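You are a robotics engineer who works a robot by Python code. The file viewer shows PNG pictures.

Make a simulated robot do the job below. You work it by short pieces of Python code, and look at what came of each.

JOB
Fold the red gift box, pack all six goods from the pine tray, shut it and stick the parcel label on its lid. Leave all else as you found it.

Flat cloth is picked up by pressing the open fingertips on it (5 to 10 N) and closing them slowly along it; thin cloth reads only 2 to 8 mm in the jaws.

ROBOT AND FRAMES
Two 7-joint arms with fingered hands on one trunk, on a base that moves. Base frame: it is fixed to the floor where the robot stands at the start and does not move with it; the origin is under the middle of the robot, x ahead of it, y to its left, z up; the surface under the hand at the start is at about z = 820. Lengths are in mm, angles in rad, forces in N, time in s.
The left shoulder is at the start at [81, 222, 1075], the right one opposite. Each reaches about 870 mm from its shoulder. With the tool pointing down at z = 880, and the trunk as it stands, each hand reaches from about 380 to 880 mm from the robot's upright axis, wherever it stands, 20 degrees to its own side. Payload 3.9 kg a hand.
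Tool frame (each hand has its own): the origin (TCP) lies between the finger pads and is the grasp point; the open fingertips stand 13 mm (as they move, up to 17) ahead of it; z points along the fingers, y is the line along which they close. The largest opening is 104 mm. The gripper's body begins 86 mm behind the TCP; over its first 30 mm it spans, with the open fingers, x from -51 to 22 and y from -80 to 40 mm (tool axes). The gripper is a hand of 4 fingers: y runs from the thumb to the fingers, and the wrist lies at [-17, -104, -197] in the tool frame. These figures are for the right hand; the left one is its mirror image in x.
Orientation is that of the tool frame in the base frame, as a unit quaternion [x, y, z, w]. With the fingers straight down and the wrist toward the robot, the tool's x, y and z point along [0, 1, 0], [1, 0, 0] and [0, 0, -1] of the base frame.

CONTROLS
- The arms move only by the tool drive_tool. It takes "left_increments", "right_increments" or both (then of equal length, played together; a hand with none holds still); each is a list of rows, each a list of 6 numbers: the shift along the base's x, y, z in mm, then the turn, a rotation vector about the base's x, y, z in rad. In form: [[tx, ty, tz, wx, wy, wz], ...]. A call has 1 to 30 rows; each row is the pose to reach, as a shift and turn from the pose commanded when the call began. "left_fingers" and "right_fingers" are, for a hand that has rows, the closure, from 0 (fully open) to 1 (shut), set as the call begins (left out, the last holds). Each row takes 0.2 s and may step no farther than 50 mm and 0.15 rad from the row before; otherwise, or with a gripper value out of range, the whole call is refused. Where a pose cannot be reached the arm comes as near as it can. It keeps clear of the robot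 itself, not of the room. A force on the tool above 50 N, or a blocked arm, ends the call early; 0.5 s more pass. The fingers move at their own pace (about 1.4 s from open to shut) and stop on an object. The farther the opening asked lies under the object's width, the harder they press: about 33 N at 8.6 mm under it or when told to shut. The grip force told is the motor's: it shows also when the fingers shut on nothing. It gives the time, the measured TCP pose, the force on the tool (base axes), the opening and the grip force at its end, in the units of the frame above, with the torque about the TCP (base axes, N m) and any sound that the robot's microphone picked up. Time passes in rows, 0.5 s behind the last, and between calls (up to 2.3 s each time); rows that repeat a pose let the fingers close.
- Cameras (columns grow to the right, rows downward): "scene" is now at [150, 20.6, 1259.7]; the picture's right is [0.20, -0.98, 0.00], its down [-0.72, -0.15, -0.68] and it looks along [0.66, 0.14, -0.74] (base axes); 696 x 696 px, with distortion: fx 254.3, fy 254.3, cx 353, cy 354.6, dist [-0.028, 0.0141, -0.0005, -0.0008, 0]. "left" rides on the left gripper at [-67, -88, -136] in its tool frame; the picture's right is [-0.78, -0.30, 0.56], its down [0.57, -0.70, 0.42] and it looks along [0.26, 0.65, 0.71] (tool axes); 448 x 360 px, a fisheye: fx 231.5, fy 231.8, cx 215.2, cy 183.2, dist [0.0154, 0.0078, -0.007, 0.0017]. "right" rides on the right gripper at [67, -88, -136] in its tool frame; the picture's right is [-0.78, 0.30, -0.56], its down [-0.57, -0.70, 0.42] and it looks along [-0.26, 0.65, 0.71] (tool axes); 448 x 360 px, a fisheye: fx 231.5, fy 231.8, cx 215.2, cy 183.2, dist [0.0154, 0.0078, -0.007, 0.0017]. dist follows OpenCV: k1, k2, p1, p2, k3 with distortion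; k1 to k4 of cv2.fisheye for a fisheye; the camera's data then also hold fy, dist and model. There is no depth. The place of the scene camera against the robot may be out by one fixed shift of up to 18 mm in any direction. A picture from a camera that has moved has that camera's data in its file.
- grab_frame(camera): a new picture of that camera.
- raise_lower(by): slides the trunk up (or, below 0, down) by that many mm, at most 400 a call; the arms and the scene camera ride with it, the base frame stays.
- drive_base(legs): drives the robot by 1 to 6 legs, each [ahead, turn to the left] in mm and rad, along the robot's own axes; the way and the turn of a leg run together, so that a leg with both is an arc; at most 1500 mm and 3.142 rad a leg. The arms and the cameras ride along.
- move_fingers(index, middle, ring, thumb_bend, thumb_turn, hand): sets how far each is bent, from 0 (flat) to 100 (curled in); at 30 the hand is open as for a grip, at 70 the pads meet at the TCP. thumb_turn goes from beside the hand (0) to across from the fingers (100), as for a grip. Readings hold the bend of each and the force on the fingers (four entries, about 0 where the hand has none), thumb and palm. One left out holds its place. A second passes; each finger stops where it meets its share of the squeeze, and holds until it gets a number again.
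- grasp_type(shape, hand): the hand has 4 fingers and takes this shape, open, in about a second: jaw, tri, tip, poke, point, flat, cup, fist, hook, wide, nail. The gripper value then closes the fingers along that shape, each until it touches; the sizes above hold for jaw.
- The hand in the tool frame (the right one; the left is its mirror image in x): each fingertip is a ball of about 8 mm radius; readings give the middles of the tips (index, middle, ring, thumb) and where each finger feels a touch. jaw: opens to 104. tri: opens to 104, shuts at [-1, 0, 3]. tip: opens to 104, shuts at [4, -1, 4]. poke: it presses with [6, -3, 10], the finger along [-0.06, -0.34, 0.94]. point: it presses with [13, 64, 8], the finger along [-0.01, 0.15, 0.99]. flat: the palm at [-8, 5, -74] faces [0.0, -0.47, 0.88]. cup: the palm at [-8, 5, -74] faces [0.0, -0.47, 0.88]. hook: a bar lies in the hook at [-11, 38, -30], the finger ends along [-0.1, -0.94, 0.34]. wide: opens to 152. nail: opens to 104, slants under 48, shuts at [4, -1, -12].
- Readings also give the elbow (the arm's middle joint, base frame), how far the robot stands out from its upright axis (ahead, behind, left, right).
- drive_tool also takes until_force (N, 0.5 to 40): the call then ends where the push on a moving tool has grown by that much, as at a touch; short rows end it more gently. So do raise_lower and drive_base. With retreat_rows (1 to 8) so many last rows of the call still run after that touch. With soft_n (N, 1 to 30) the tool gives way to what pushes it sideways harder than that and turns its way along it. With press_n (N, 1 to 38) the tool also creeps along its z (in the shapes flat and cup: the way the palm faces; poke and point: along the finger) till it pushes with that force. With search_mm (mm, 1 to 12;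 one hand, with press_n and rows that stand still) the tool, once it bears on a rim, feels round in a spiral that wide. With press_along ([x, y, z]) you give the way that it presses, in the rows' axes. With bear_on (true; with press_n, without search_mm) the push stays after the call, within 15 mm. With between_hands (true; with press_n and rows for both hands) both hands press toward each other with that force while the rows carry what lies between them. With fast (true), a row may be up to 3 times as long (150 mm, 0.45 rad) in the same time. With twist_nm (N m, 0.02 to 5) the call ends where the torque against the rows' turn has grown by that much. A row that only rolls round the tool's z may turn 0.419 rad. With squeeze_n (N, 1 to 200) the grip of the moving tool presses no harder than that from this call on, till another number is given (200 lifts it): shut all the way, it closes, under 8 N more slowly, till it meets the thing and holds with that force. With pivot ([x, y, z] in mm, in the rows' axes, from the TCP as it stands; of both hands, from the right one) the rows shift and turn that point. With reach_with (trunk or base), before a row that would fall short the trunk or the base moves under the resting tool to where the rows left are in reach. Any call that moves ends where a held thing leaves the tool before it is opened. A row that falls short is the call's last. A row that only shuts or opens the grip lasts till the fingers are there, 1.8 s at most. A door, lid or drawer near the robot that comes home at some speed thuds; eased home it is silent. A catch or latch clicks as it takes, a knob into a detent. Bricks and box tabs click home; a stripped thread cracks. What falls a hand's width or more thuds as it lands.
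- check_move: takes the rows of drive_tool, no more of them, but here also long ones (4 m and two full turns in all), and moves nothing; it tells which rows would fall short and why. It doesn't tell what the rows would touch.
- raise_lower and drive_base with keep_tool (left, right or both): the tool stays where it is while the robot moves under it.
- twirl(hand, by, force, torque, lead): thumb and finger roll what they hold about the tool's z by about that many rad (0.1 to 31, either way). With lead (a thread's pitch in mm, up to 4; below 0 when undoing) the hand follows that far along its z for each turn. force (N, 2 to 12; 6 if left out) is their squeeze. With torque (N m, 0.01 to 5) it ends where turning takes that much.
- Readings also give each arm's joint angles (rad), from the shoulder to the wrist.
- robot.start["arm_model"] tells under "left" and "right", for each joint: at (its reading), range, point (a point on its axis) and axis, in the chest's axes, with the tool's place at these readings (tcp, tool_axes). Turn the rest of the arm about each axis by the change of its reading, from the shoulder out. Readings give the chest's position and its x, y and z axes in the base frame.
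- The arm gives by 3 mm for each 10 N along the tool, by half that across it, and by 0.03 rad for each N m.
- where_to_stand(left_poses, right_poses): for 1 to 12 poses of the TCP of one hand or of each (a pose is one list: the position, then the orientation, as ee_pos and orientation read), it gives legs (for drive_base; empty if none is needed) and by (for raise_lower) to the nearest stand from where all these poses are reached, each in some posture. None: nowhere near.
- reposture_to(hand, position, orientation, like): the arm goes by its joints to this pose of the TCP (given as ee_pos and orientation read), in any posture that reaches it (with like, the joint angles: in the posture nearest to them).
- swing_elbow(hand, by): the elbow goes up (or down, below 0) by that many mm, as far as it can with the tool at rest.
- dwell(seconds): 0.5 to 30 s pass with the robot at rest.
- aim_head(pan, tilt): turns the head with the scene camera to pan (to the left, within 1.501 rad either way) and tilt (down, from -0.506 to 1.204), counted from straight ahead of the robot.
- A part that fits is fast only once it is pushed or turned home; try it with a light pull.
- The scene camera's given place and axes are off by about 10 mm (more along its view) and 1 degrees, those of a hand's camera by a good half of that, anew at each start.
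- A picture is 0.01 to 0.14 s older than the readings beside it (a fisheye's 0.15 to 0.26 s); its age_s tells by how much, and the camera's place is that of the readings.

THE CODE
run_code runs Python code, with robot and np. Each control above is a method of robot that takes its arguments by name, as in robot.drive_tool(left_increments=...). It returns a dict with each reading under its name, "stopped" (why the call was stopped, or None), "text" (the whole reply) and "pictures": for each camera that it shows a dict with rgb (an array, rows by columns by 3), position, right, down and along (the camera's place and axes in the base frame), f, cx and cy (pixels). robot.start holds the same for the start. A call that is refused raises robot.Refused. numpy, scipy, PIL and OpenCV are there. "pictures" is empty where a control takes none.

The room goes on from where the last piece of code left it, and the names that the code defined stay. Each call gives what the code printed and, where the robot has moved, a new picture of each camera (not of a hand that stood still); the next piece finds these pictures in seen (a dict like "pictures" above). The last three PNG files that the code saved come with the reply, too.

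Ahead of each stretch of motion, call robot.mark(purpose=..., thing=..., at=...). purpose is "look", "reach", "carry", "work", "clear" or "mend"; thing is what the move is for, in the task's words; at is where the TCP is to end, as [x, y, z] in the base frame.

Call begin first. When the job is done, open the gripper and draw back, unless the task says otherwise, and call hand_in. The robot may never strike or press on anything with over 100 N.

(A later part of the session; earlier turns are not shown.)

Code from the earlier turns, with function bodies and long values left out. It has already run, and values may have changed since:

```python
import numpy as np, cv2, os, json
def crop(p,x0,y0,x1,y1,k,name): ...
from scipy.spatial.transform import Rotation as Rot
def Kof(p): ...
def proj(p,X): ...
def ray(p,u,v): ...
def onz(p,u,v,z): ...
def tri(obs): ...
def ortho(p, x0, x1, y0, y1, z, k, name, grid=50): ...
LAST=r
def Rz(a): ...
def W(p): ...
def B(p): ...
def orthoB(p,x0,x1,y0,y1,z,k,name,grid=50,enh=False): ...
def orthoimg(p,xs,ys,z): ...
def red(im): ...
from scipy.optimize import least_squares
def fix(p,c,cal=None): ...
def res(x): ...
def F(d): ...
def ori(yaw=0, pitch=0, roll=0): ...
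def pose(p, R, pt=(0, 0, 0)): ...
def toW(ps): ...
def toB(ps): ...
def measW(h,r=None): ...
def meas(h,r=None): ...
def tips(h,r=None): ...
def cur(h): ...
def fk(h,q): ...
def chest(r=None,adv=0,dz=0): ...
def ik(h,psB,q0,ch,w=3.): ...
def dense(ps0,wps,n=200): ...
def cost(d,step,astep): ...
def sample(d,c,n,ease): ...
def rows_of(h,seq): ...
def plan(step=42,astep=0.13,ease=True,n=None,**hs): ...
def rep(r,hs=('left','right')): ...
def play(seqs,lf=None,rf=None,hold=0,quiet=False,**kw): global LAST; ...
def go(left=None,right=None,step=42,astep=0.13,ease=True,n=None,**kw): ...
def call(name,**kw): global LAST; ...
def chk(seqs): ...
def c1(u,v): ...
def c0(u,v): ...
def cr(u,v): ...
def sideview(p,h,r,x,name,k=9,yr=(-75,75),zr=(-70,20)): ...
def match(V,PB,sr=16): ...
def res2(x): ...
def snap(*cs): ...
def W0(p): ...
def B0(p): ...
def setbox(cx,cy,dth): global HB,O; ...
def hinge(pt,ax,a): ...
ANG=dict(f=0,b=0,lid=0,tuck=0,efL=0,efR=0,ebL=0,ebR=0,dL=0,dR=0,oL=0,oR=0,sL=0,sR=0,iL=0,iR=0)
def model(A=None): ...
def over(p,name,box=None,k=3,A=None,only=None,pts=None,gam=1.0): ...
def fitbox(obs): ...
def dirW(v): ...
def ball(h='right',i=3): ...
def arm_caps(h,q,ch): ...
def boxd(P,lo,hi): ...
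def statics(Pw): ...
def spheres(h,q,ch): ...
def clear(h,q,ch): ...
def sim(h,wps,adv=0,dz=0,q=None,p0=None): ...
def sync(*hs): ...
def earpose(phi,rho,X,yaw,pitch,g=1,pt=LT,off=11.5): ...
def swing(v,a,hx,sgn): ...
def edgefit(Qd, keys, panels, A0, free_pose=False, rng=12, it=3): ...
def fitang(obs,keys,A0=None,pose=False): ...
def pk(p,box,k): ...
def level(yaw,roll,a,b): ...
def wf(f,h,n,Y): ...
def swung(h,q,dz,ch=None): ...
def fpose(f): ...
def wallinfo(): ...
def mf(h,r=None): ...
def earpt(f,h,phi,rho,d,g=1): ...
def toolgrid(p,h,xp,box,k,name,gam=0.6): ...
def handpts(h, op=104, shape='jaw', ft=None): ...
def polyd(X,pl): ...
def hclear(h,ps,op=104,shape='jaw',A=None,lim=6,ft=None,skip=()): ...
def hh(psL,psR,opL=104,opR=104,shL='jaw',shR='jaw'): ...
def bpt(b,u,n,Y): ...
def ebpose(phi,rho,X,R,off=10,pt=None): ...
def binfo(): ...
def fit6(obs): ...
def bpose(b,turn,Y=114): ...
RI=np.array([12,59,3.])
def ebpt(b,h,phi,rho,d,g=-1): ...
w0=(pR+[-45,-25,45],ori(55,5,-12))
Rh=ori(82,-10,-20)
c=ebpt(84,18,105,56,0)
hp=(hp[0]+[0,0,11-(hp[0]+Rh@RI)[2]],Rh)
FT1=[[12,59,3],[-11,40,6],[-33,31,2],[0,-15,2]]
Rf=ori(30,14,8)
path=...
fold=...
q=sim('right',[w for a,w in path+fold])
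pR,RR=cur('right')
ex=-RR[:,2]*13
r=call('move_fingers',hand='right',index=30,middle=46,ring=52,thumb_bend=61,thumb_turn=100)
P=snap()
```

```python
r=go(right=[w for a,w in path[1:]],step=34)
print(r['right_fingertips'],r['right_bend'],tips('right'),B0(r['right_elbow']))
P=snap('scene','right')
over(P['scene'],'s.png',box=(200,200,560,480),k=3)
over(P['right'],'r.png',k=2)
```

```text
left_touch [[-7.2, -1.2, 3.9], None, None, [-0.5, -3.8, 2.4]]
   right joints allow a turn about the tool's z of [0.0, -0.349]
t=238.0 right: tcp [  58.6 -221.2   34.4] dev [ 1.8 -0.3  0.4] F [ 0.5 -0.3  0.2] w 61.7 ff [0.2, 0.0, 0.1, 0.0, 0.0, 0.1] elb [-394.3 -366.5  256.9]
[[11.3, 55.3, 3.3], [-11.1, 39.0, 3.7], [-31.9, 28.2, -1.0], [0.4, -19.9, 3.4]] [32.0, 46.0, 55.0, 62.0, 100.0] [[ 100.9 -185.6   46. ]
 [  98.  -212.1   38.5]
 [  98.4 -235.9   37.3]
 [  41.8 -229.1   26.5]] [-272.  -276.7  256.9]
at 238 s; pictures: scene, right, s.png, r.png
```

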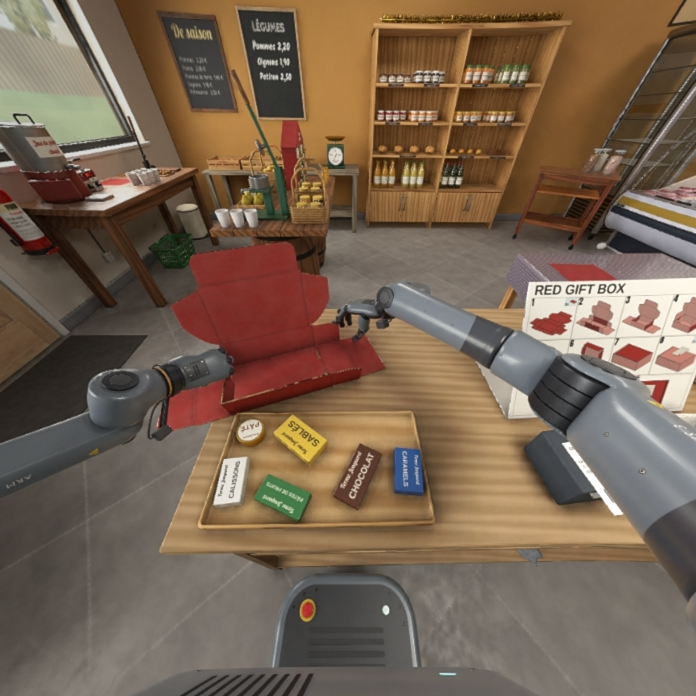

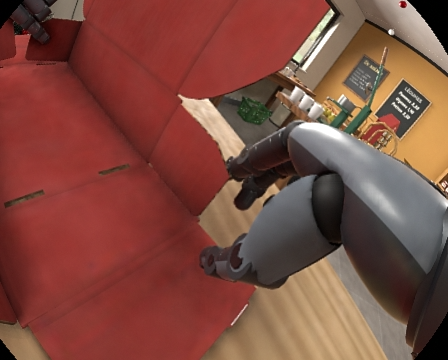

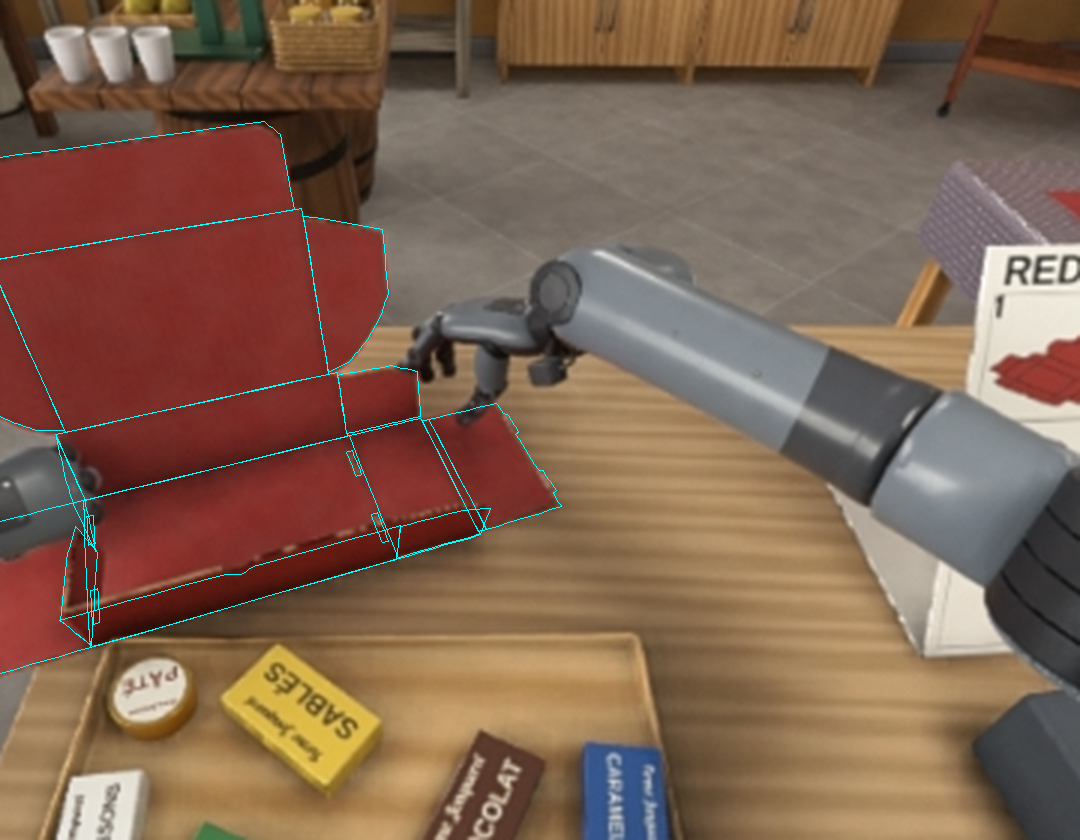

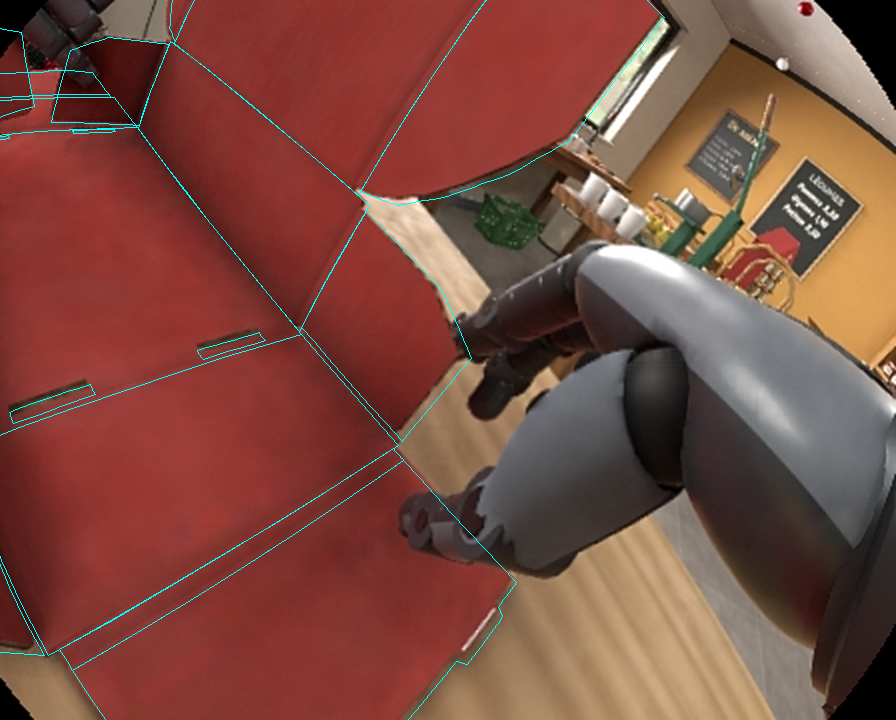

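```python
RI=np.array([11.3,55.3,3.3])
fold=[pose(ebpt(84,46,a,rh,9.5),ori(yw,14,rl),RI) for a,rh,yw,rl in((10,58,30,8),(25,56,30,8),(45,55,30,6),(70,54,30,3),(95,54,30,0),(120,54,30,-3),(145,54,30,-6),(160,54,30,-7),(169,54,30,-8))]
robot.mark(purpose='work',thing='red gift box: fold the right back ear in',at=list(map(float,W(fold[-1][0]))))
r=go(right=fold,step=17,hold=4)
print(tips('right'),B0(r['right_elbow'])); binfo()
P=snap()
over(P['scene'],'s.png',box=(130,200,450,450),k=4,A=dict(ebR=168))
over(P['right'],'r.png',k=2,A=dict(ebR=168))
```

```text
left_mean force [1.26, 15.3, 3.18]
   left_touch [[-9.0, 0.5, -7.2], None, None, [0.8, -16.6, 7.2]]
   right_mean force [-0.85, -17.23, 4.93]
   right_touch [[14.4, 46.3, -38.3], None, None, [-5.7, -12.1, 2.2]]
   right joints allow a turn about the tool's z of [1.92, -1.396]
t=241.2 right: tcp [  28.7 -117.8   43.2] dev [ 4.3 -9.9  1.9] F [ -1.  -18.    3.8] w 56.7 ff [24.3, 0.1, 0.0, 0.0, 1.3, 0.0] elb [-409.3 -362.9  223.8]
[[  70.5  -81.    52.9]
 [  67.6 -108.5   50.8]
 [  70.6 -131.3   54.8]
 [  15.9 -124.8   37.6]] [-287.2 -279.4  223.8]
b 87.3 r 64.5 (69.9) Ft -3.7 Fr 0.5 Fy 15.2 [ 31.1 129.1  44. ] [17.7, 0.1, 0.0, 0.0, 29.3, 0.1]
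at 241 s; pictures: scene, right, left, s.png, r.png
```

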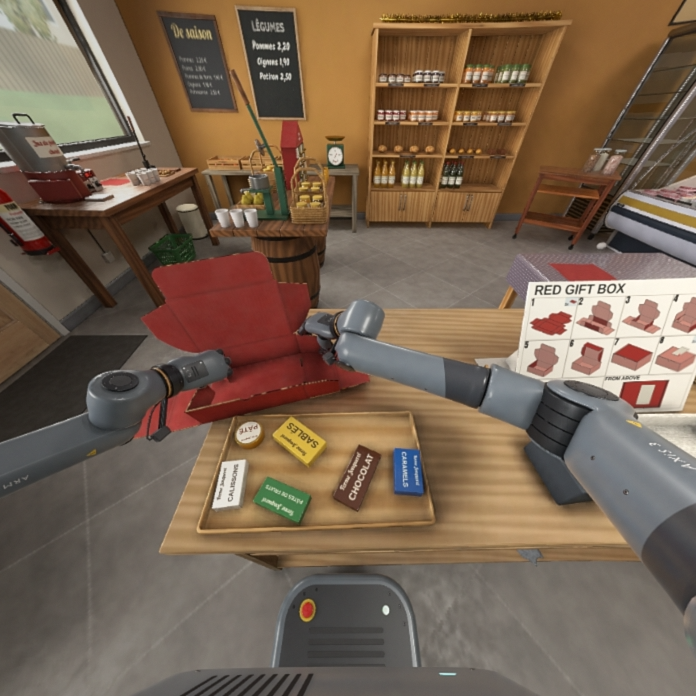

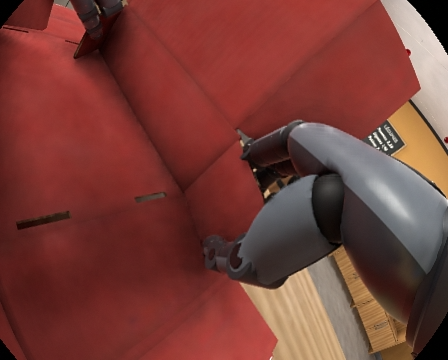

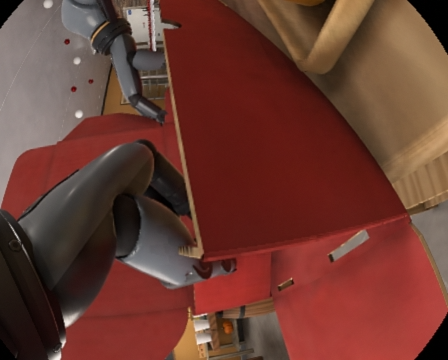

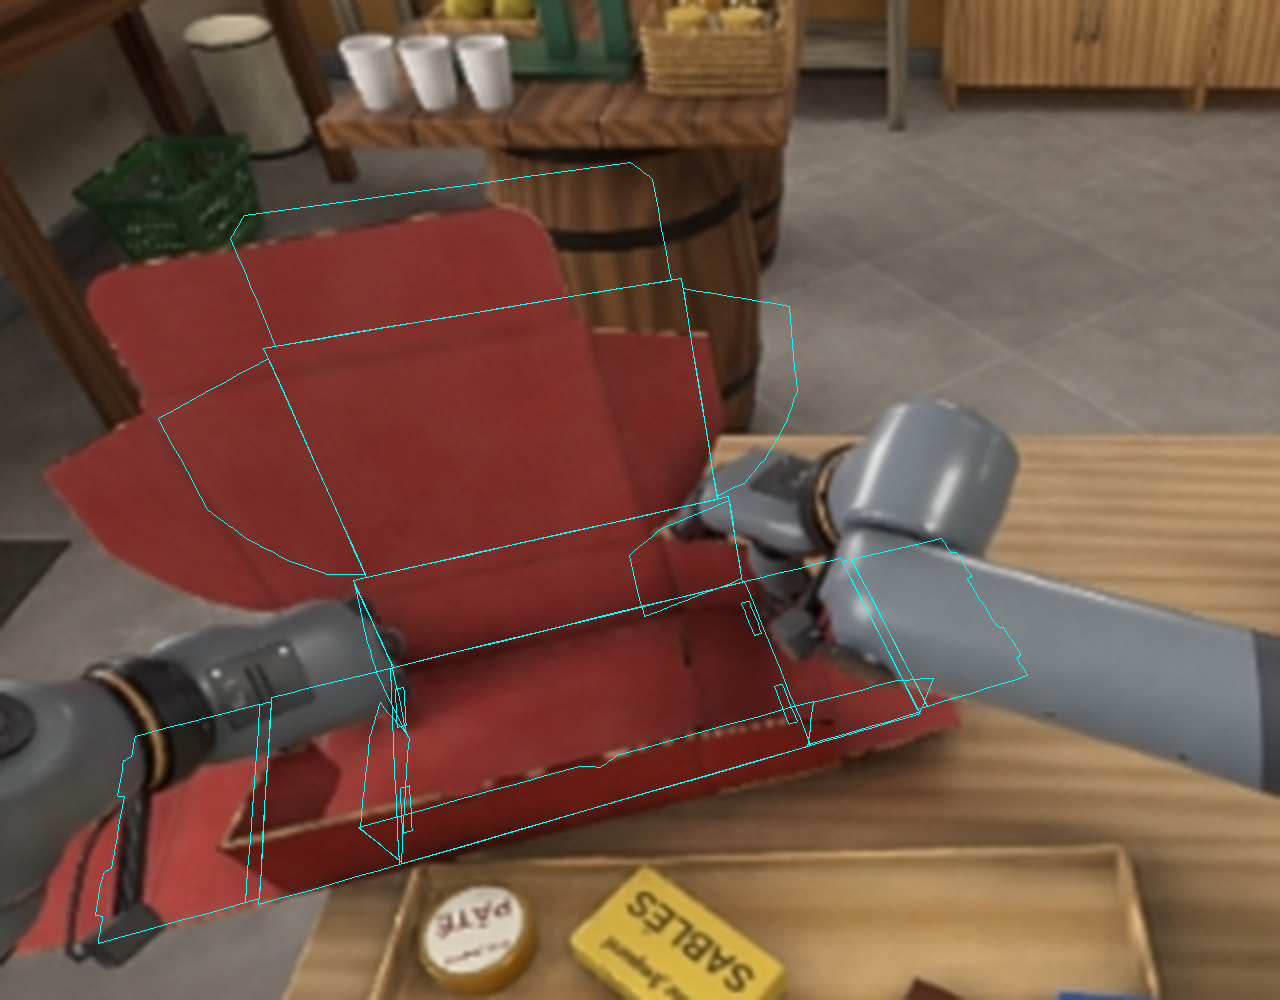

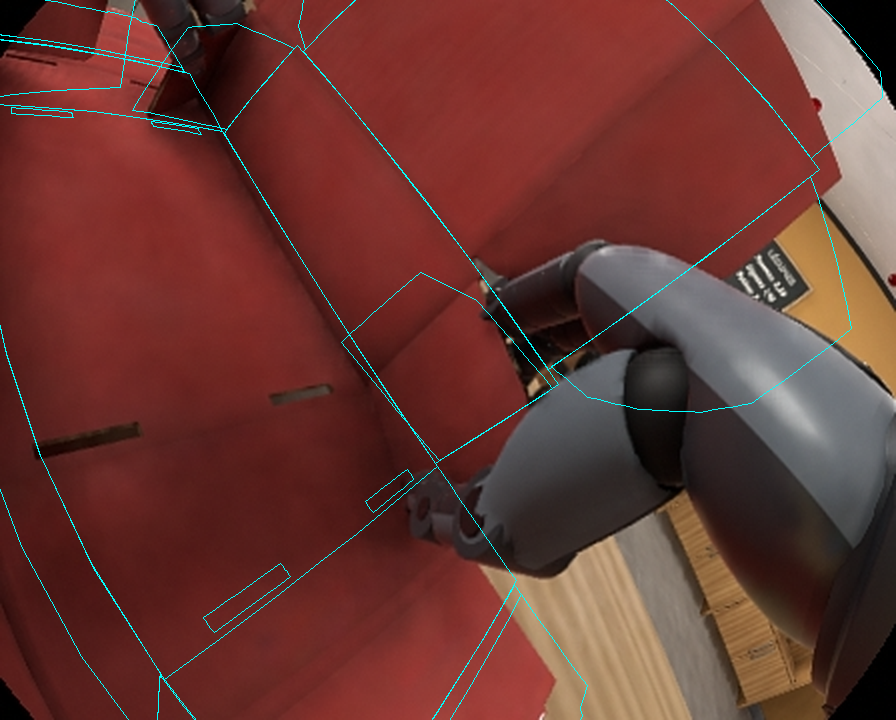

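```python
crop(P['scene'],130,230,450,450,4,'s.png'); crop(P['right'],0,0,448,360,3,'r.png'); crop(P['left'],0,0,448,360,3,'l.png')
print(LAST['left_fingertips'],tips('left'),LAST['left_torque'],LAST['right_torque'])
```

```text
[[-7.0, -0.1, 3.0], [10.7, -2.0, -58.2], [30.1, -4.6, -65.0], [-0.2, -20.9, 5.2]] [[ 28.4 118.4  43.6]
 [ -7.2 126.   95.9]
 [ -0.  131.4 114.6]
 [ 33.7 139.8  44.5]] [0.24, 0.02, 0.53] [0.95, -0.09, -0.35]
at 241 s; pictures: s.png, r.png, l.png
```

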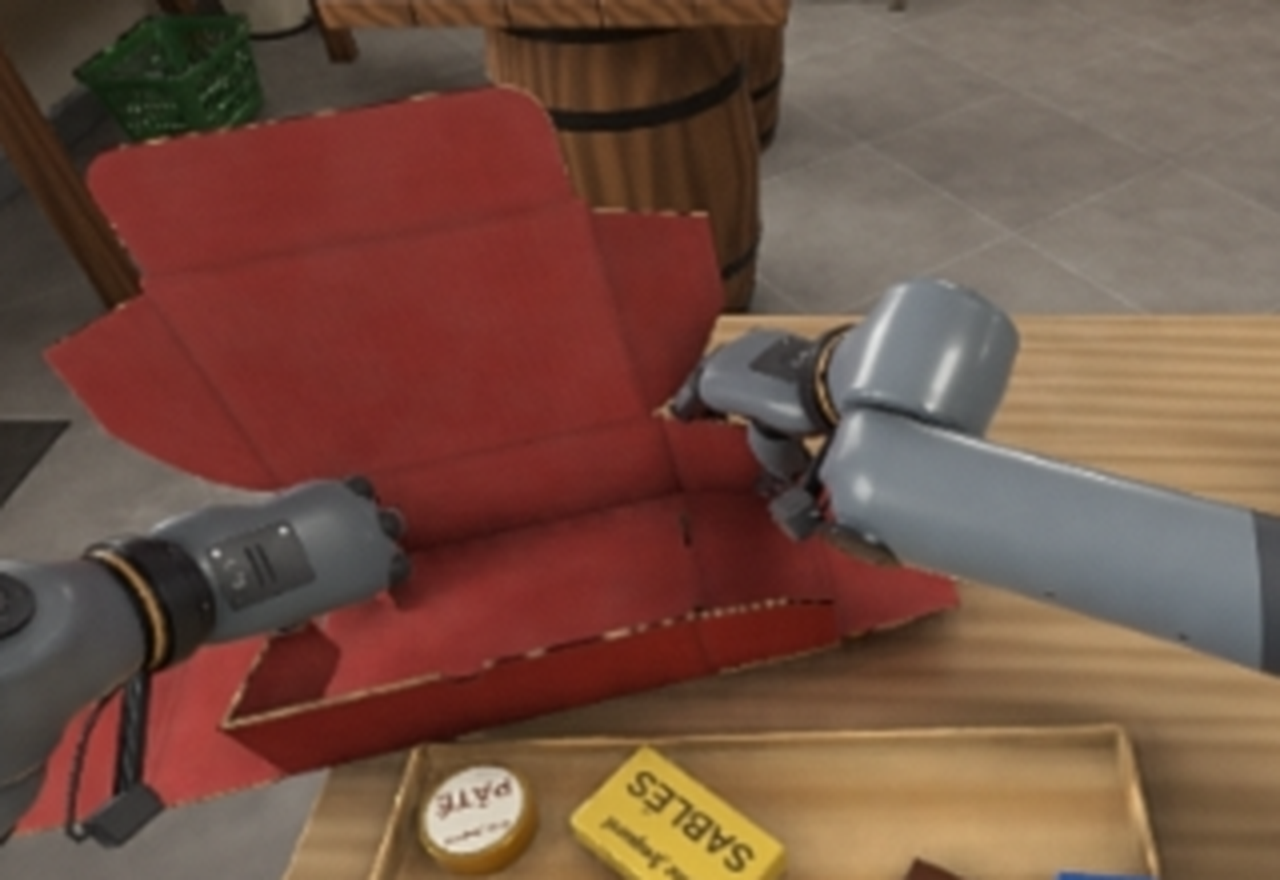

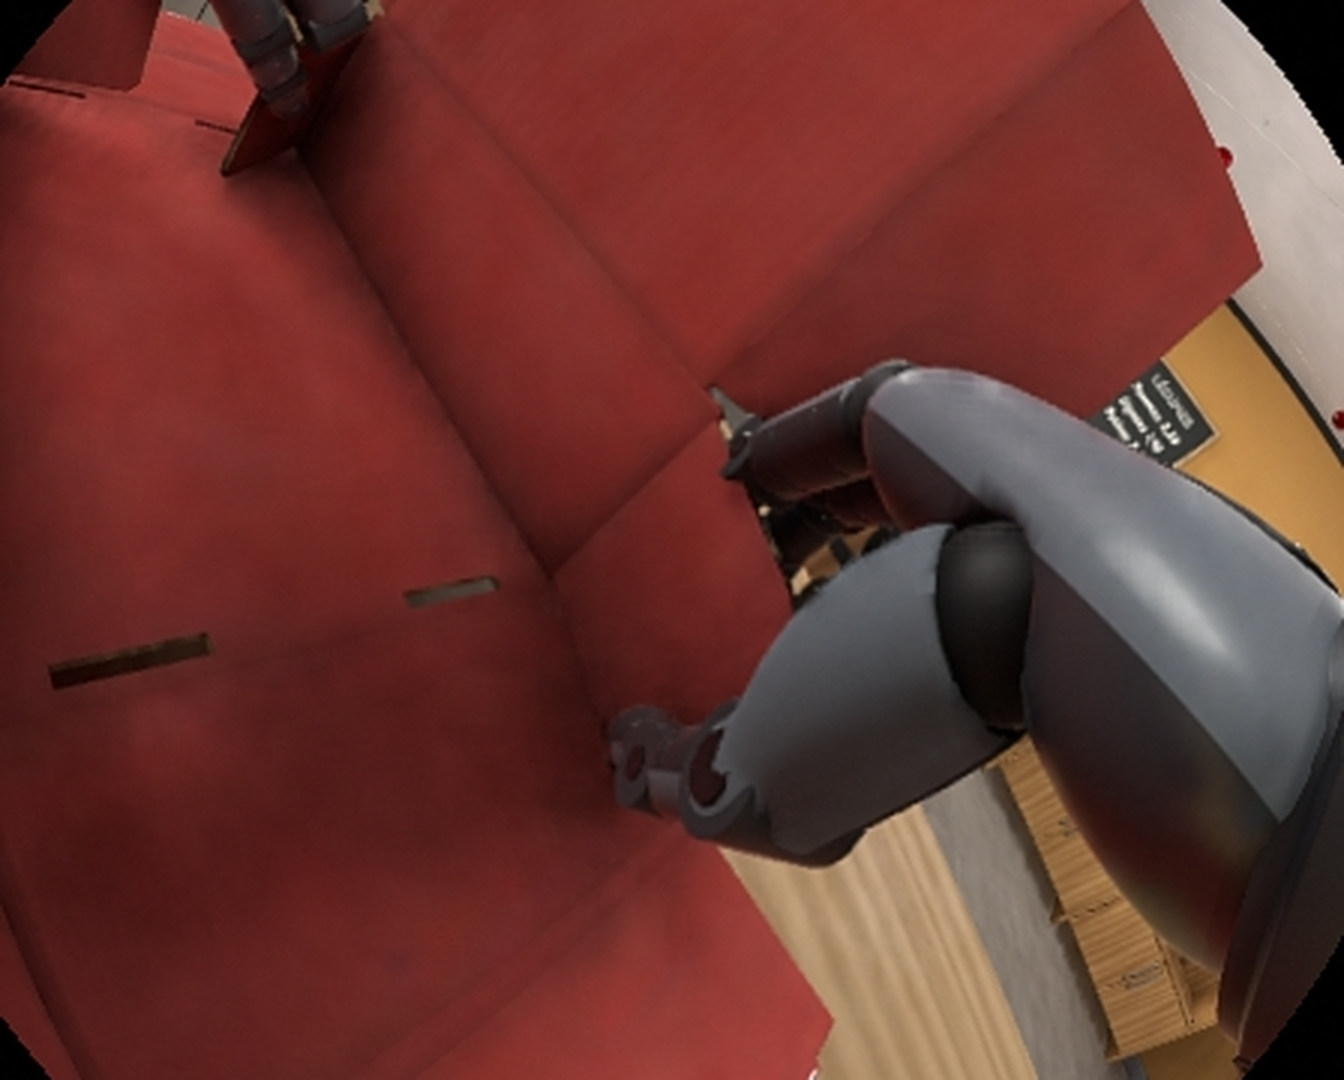

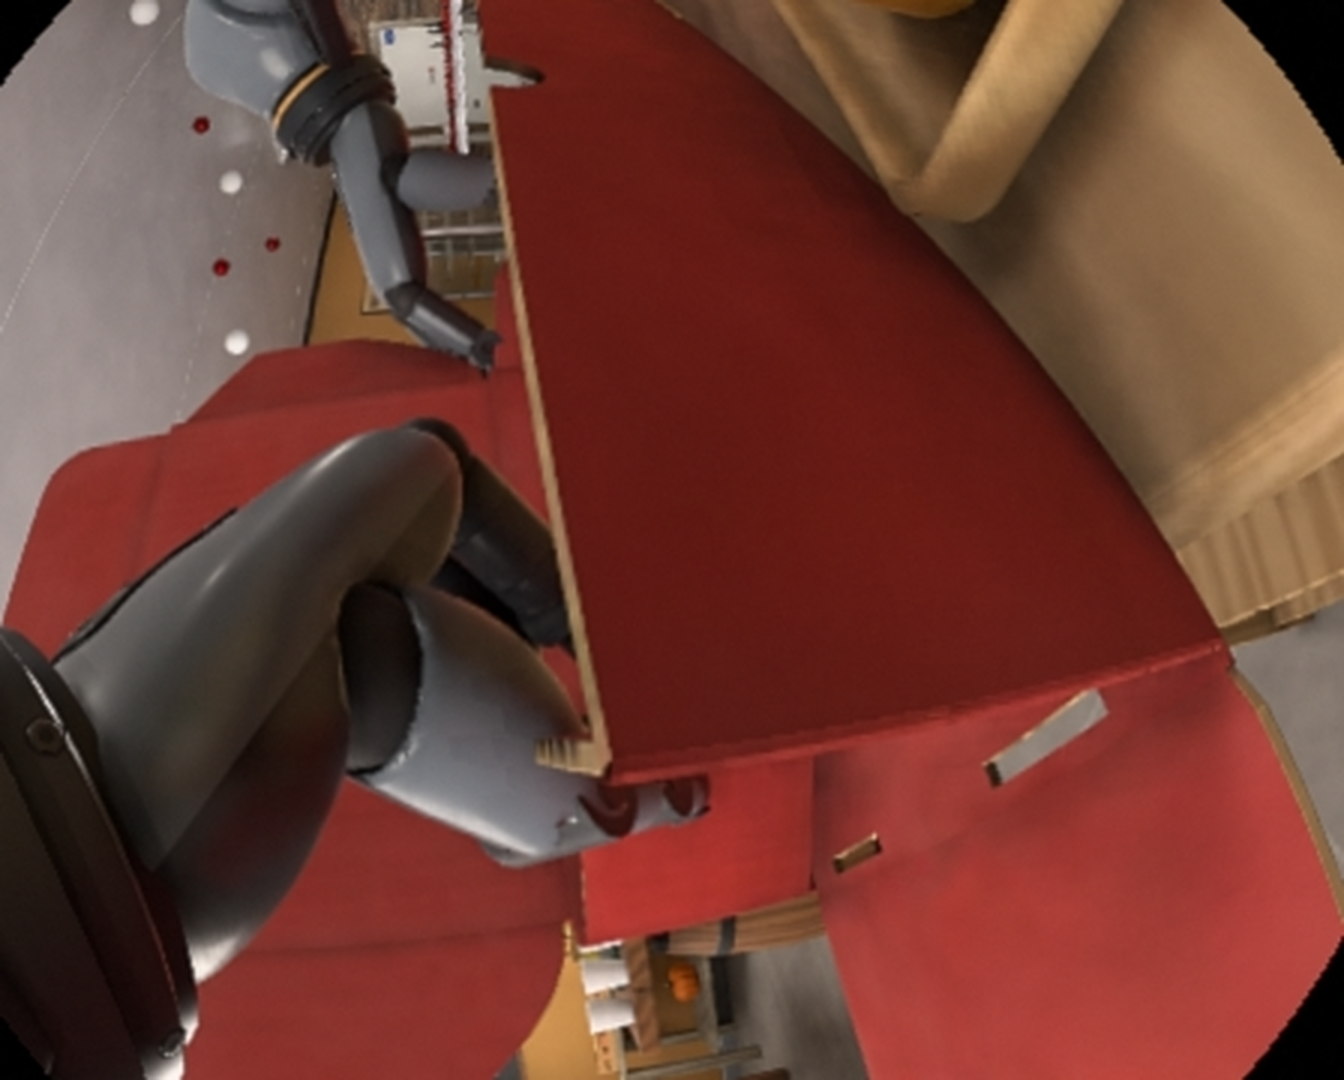

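```python
S=pk(P['scene'],(130,230),4); Lc=pk(P['left'],(0,0),3); Rc=pk(P['right'],(0,0),3)
def fitall(obs,keys,A0=None,dof=6):
    A0={**ANG,**(A0 or {})}
    def T(x): return (Rot.from_rotvec(np.radians(x[3:6])).as_matrix(),x[:3]) if dof==6 else (Rz(np.radians(x[2])),np.array([x[0],x[1],0]))
    def f(x):
        M=model({**A0,**dict(zip(keys,x[dof:]))}); R,t=T(x); e=[]
        for o in obs:
            X=M[o[3]][o[4]] if isinstance(o[3],str) else np.asarray(o[3],float)
            e.append((proj(o[0],W(R@X+t))-o[1:3])*min(1,np.linalg.norm(o[0]['position']-W(R@X+t))/250))
        return np.concatenate(e)
    s=least_squares(f,np.r_[np.zeros(dof),[A0[k] for k in keys]],loss='soft_l1'); print('pose',s.x[:dof],dict(zip(keys,np.round(s.x[dof:],1).tolist())),'\nres',s.fun.reshape(-1,2).round(1).tolist()); return s.x
obs=[S(222,725)+('f',5),S(697,612)+('f',1),S(286,775)+([-80,122,2],),S(712,675)+([-80,-122,2],),S(680,492)+([80,-122,3],),S(143,278)+('lid',2),S(583,202)+('lid',1),S(660,418)+('b',1),S(958,603)+('iR',11),
 Rc(553,578)+([80,-122,3],),Rc(297,148)+([80,122,3],),Rc(52,677)+([-59,-118,3],),Rc(210,643)+([-25,-118,3],),Rc(407,599)+([25,-118,3],),Rc(497,582)+([59,-118,3],),Rc(85,97)+([-25,118,3],),Rc(196,122)+([25,118,3],),Rc(224,175)+('ebL',4),Rc(715,415)+('b',1),Rc(832,1020)+('iR',2),Rc(1260,265)+('dR',5),
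 Lc(1228,655)+([-80,122,2],),Lc(608,772)+('f',5),Lc(815,888)+([80,122,3],),Lc(1100,702)+([-59,118,3],),Lc(993,775)+([-25,118,3],),Lc(877,843)+([25,118,3],),Lc(837,862)+([59,118,3],),Lc(537,752)+('efL',3)]
x=fitall(obs,['f','b','lid','ebL','oR','dR','efL'])
```

```text
pose [-13.9  54.    5.4  -3.5   1.9  -6. ] {'f': 76.4, 'b': 90.2, 'lid': 1.7, 'ebL': 136.1, 'oR': -0.2, 'dR': -8.4, 'efL': 110.2} 
res [[-2.4, 2.2], [-0.3, 1.9], [-0.3, 0.8], [1.5, -0.5], [1.7, -0.4], [-1.4, 0.1], [0.7, -1.2], [0.6, -2.0], [2.5, 0.6], [-0.0, 1.8], [-0.4, 0.1], [-0.3, 0.1], [1.2, -0.1], [-0.4, 0.9], [0.5, 0.4], [0.5, -0.2], [-0.7, 0.1], [-0.6, 1.4], [2.9, 0.6], [0.2, 0.1], [-0.1, -0.4], [-0.4, -0.2], [-1.4, -0.2], [0.5, 2.3], [0.4, 0.3], [-1.2, 1.6], [0.9, 0.9], [-0.5, 2.7], [2.2, -0.1]]
at 241 s; pictures: none, as the robot has not moved
```

```python
setbox(-13.9,54,-6.0)
ANG.update(f=75,b=89,lid=0,ebL=134,efL=105,ebR=18)
pR,RR=cur('right'); print(pR,meas('right')[0],tips('right'))
robot.mark(purpose='mend',thing='red gift box: free the right index from the dust flap',at=list(map(float,W(pR+[8,-70,0]))))
r=go(right=[(pR+[3,-25,0],RR),(pR+[8,-70,0],RR)],step=9,hold=1)
print(tips('right'),tips('left'),mf('left'),r['left_finger forces'])
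P=snap()
over(P['scene'],'s.png',box=(130,230,450,450),k=4)
over(P['right'],'r.png',k=3)
over(P['left'],'l.png',k=3)
```

```text
box now [-88.8 259.9   0. ] 17.281147975314006
[  55.  -157.1   41.3] [  60.4 -166.4   43.2] [[  98.1 -125.4   52.9]
 [  98.1 -153.    50.8]
 [ 103.4 -175.4   54.8]
 [  48.3 -174.7   37.6]]
STOPPED: stopped in row 8 (right hand): the held thing left the tool; the commanded pose is now the measured one
   left_touch [[-7.3, -2.7, 2.6], None, None, [0.7, -7.6, 5.0]]
   right_touch [[14.1, 49.9, -44.9], None, None, None]
   right joints allow a turn about the tool's z of [2.269, -1.222]
   stopped in row 8 (right hand) the held thing left the tool; the commanded pose is now the measured one
t=243.1 right: tcp [  64.2 -206.5   40.2] dev [0. 0. 0.] F [-0.4 -3.  -1.1] w 65.3 ff [4.0, 0.0, 0.1, 0.0, 0.0, 0.0] elb [-357.4 -473.9  235.1]
[[ 102.3 -162.3   50.7]
 [ 101.6 -192.1   47.5]
 [ 107.4 -214.3   52. ]
 [  48.1 -219.2   31.3]] [[ 36.3  64.8  45.3]
 [  0.3  69.4  97.7]
 [  6.9  75.7 116.3]
 [ 39.4  78.5  50. ]] [0.6 2.8 2.7] [13.5, 0.0, 0.0, 0.0, 16.6, 0.0]
at 243 s; pictures: scene, right, left, s.png, r.png, l.png
```

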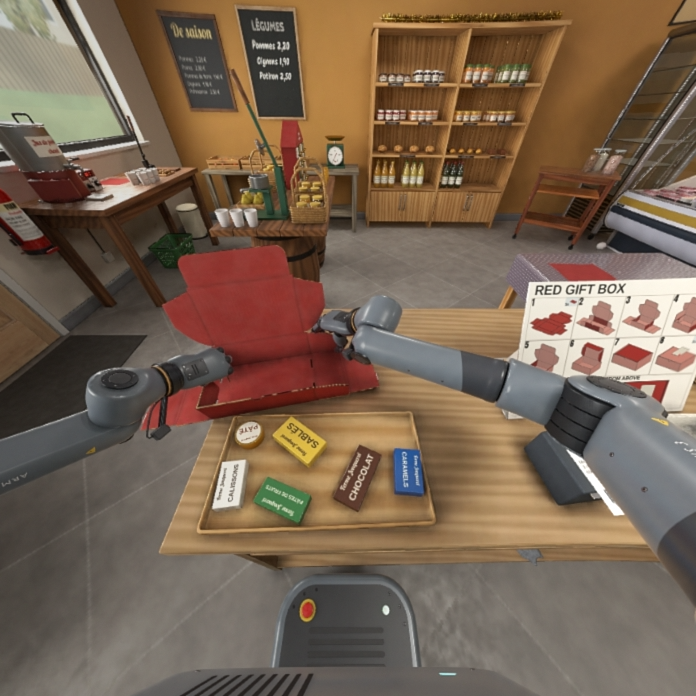

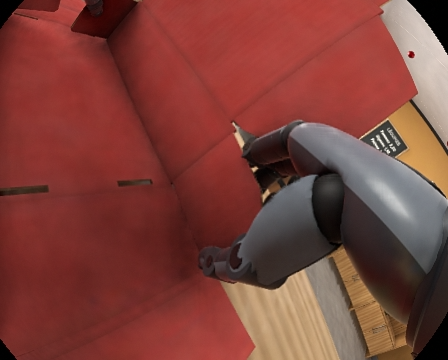

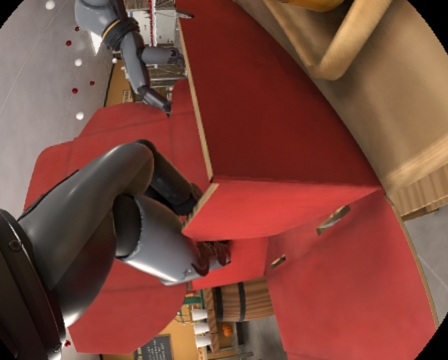

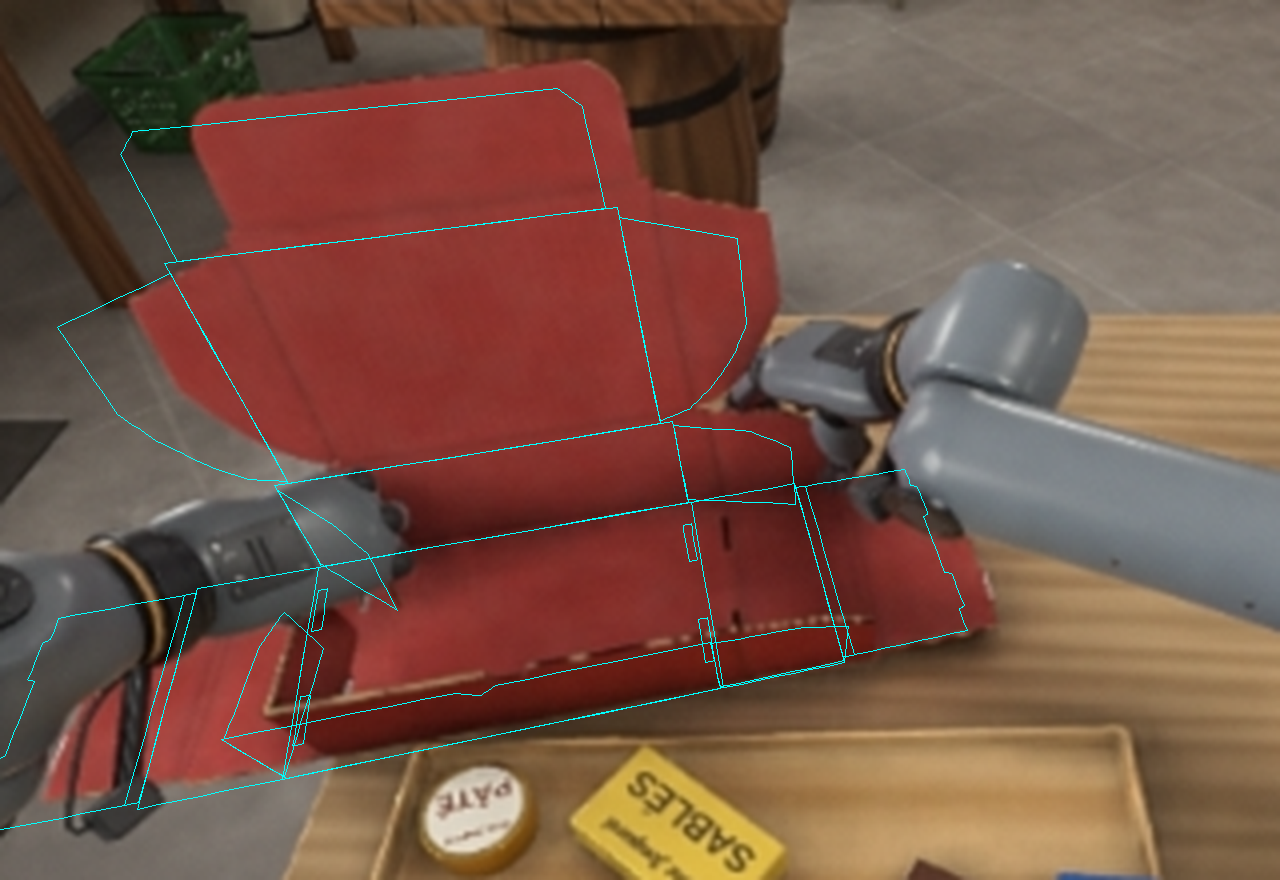

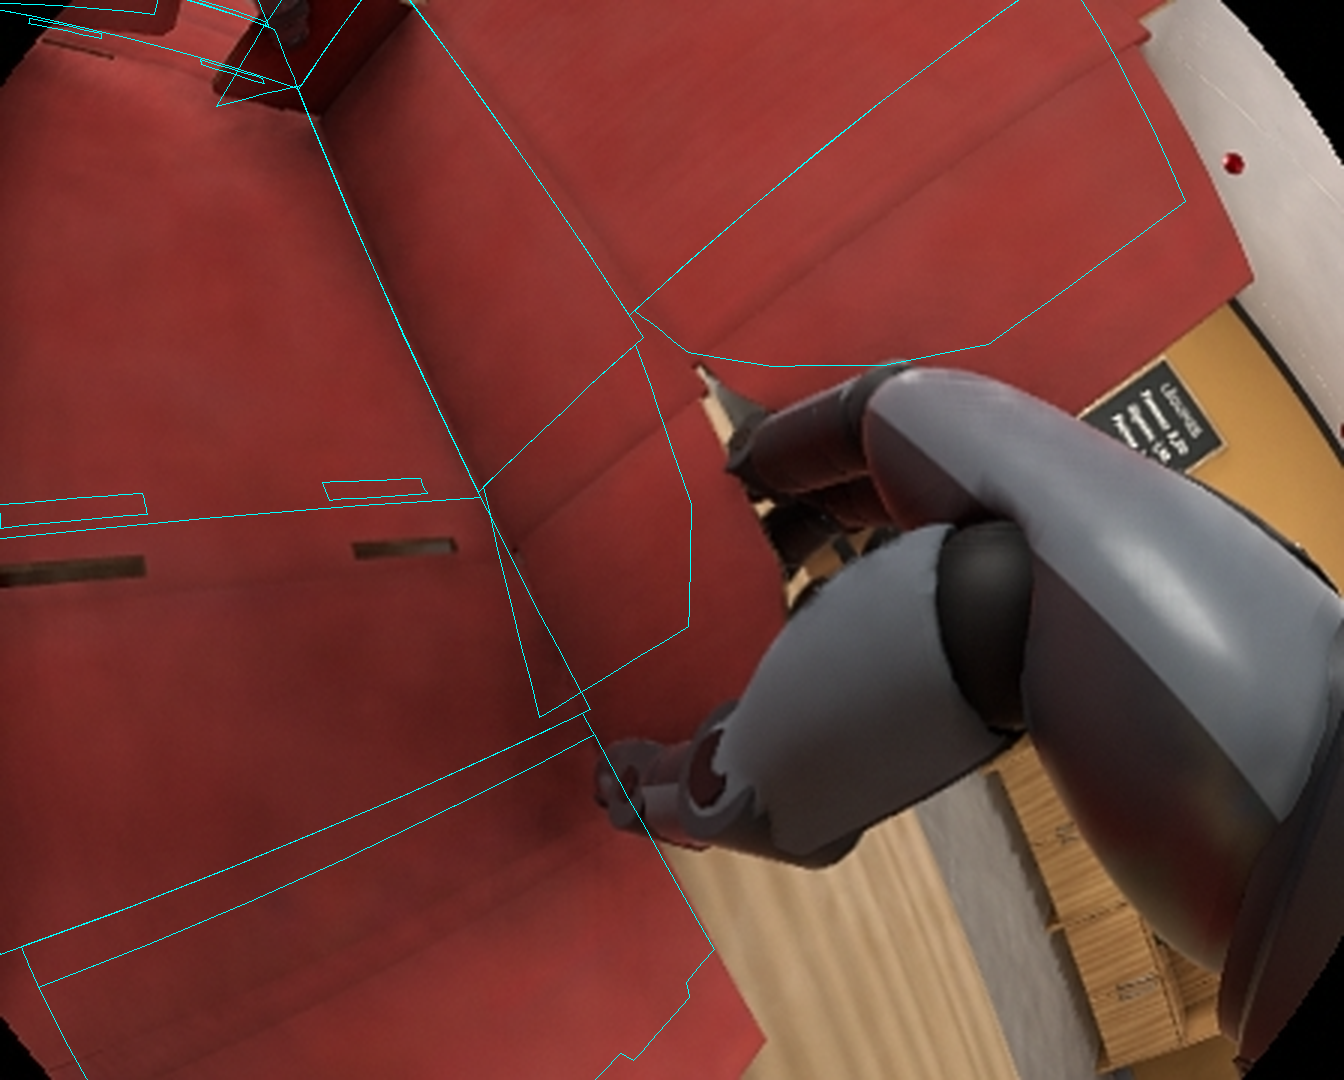

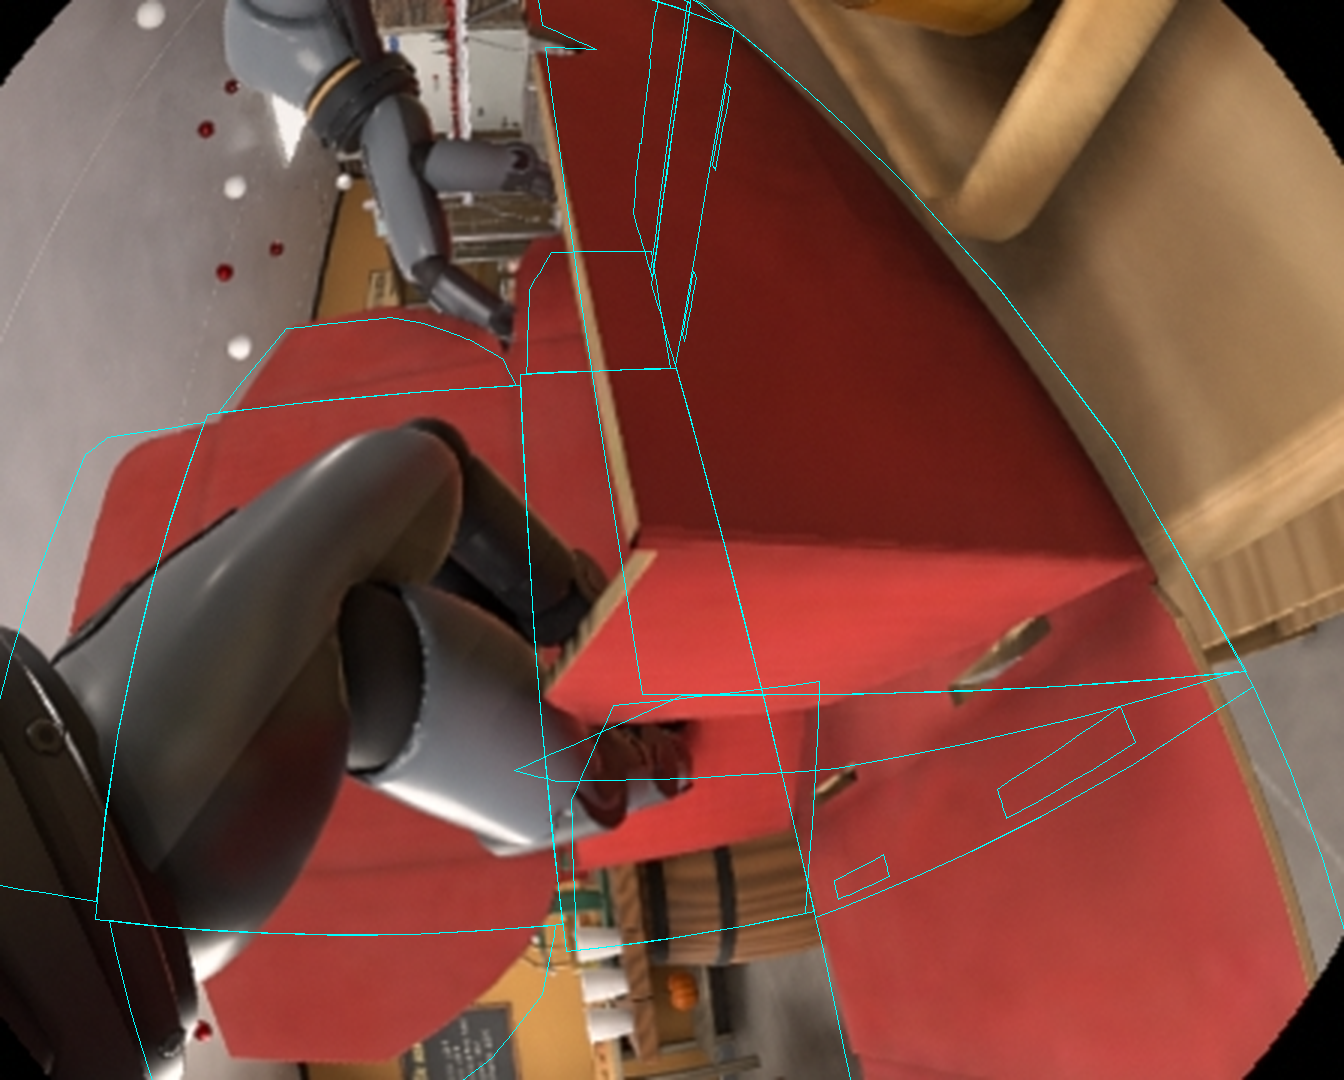

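```python
S=pk(P['scene'],(130,230),4); Lc=pk(P['left'],(0,0),3); Rc=pk(P['right'],(0,0),3)
obs=[S(269,712)+('f',5),S(322,755)+([-80,122,2],),S(725,498)+([80,-122,3],),S(708,415)+('b',1),S(994,624)+('iR',11),S(767,212)+('dR',5),S(131,300)+('dL',5),S(874,622)+('efR',3),
 Rc(515,550)+([80,-122,3],),Rc(322,120)+([80,122,3],),Rc(145,567)+([-25,-118,3],),Rc(354,550)+([25,-118,3],),Rc(456,545)+([59,-118,3],),Rc(113,57)+([-25,118,3],),Rc(44,40)+([-59,118,3],),Rc(214,94)+('ebL',4),Rc(700,397)+('b',1),Rc(765,1040)+('iR',2),Rc(1253,279)+('dR',5),Rc(1148,40)+('lid',1),
 Lc(1152,572)+([-80,122,2],),Lc(640,535)+('f',5),Lc(1048,624)+([-59,118,3],),Lc(953,696)+([-25,118,3],),Lc(855,775)+([25,118,3],),Lc(816,795)+([59,118,3],),Lc(545,695)+('efL',3)]
x=fitall(obs,['f','b','lid','ebL','oR','dR','efL'])
x=fitall(obs,['f','b','lid','ebL','oR','dR','efL'],dof=3)
setbox(*x[:3]); ANG.update(dict(zip(['f','b','lid','ebL'],x[3:7].tolist())),efL=float(x[9]),ebR=12)
print(tips('right'),tips('left'))
over(P['right'],'r.png',k=3); over(P['scene'],'s.png',box=(130,230,450,450),k=4)
```

```text
pose [ -0.2 -22.5   3.3  -2.    0.8  -3. ] {'f': 75.0, 'b': 82.8, 'lid': 1.4, 'ebL': 118.8, 'oR': -0.3, 'dR': -0.4, 'efL': 104.1} 
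res [[-3.2, 2.2], [-0.1, 1.7], [0.6, -0.8], [0.1, -2.1], [2.5, 1.3], [0.2, 0.0], [-1.7, -0.5], [1.1, -0.1], [0.2, 1.8], [-1.4, 0.2], [0.6, 0.6], [-0.8, 1.3], [0.0, 0.9], [0.2, 0.6], [-1.6, 0.1], [-0.6, 0.5], [2.7, -0.1], [0.3, 0.5], [-0.6, -0.5], [-1.1, -0.1], [-0.2, 0.3], [-2.8, -0.3], [0.1, 0.3], [-0.9, 2.5], [-0.3, 1.2], [-1.2, 4.2], [0.6, -0.0]]
pose [  2.4 -20.9  -1.9] {'f': 76.9, 'b': 83.0, 'lid': 4.8, 'ebL': 118.8, 'oR': 3.1, 'dR': 10.3, 'efL': 103.6} 
res [[-1.7, 1.2], [-0.2, 1.6], [-0.4, -0.2], [0.1, -1.1], [1.3, 0.1], [2.6, 6.3], [-2.9, 0.4], [1.5, 0.3], [-1.5, 2.2], [-0.9, -2.0], [3.3, 3.3], [-0.6, 2.9], [-0.9, 1.8], [0.7, -0.1], [-1.3, -0.2], [-0.3, 0.2], [-0.4, 3.4], [-0.2, -6.1], [0.3, 0.6], [-0.7, 0.6], [-0.2, 0.6], [-3.6, -1.5], [-0.0, 0.9], [-1.2, 3.7], [-1.0, 3.5], [-2.3, 7.0], [2.2, -0.0]]
box now [-80.3 240.6   0. ] 15.386926239723172
[[ 104.6 -138.    50.7]
 [ 104.8 -167.8   47.5]
 [ 111.4 -189.8   52. ]
 [  52.2 -196.7   31.3]] [[ 31.   86.8  45.3]
 [ -5.1  90.2  97.7]
 [  1.3  96.7 116.3]
 [ 33.7 100.6  50. ]]
at 243 s; pictures: r.png, s.png
```

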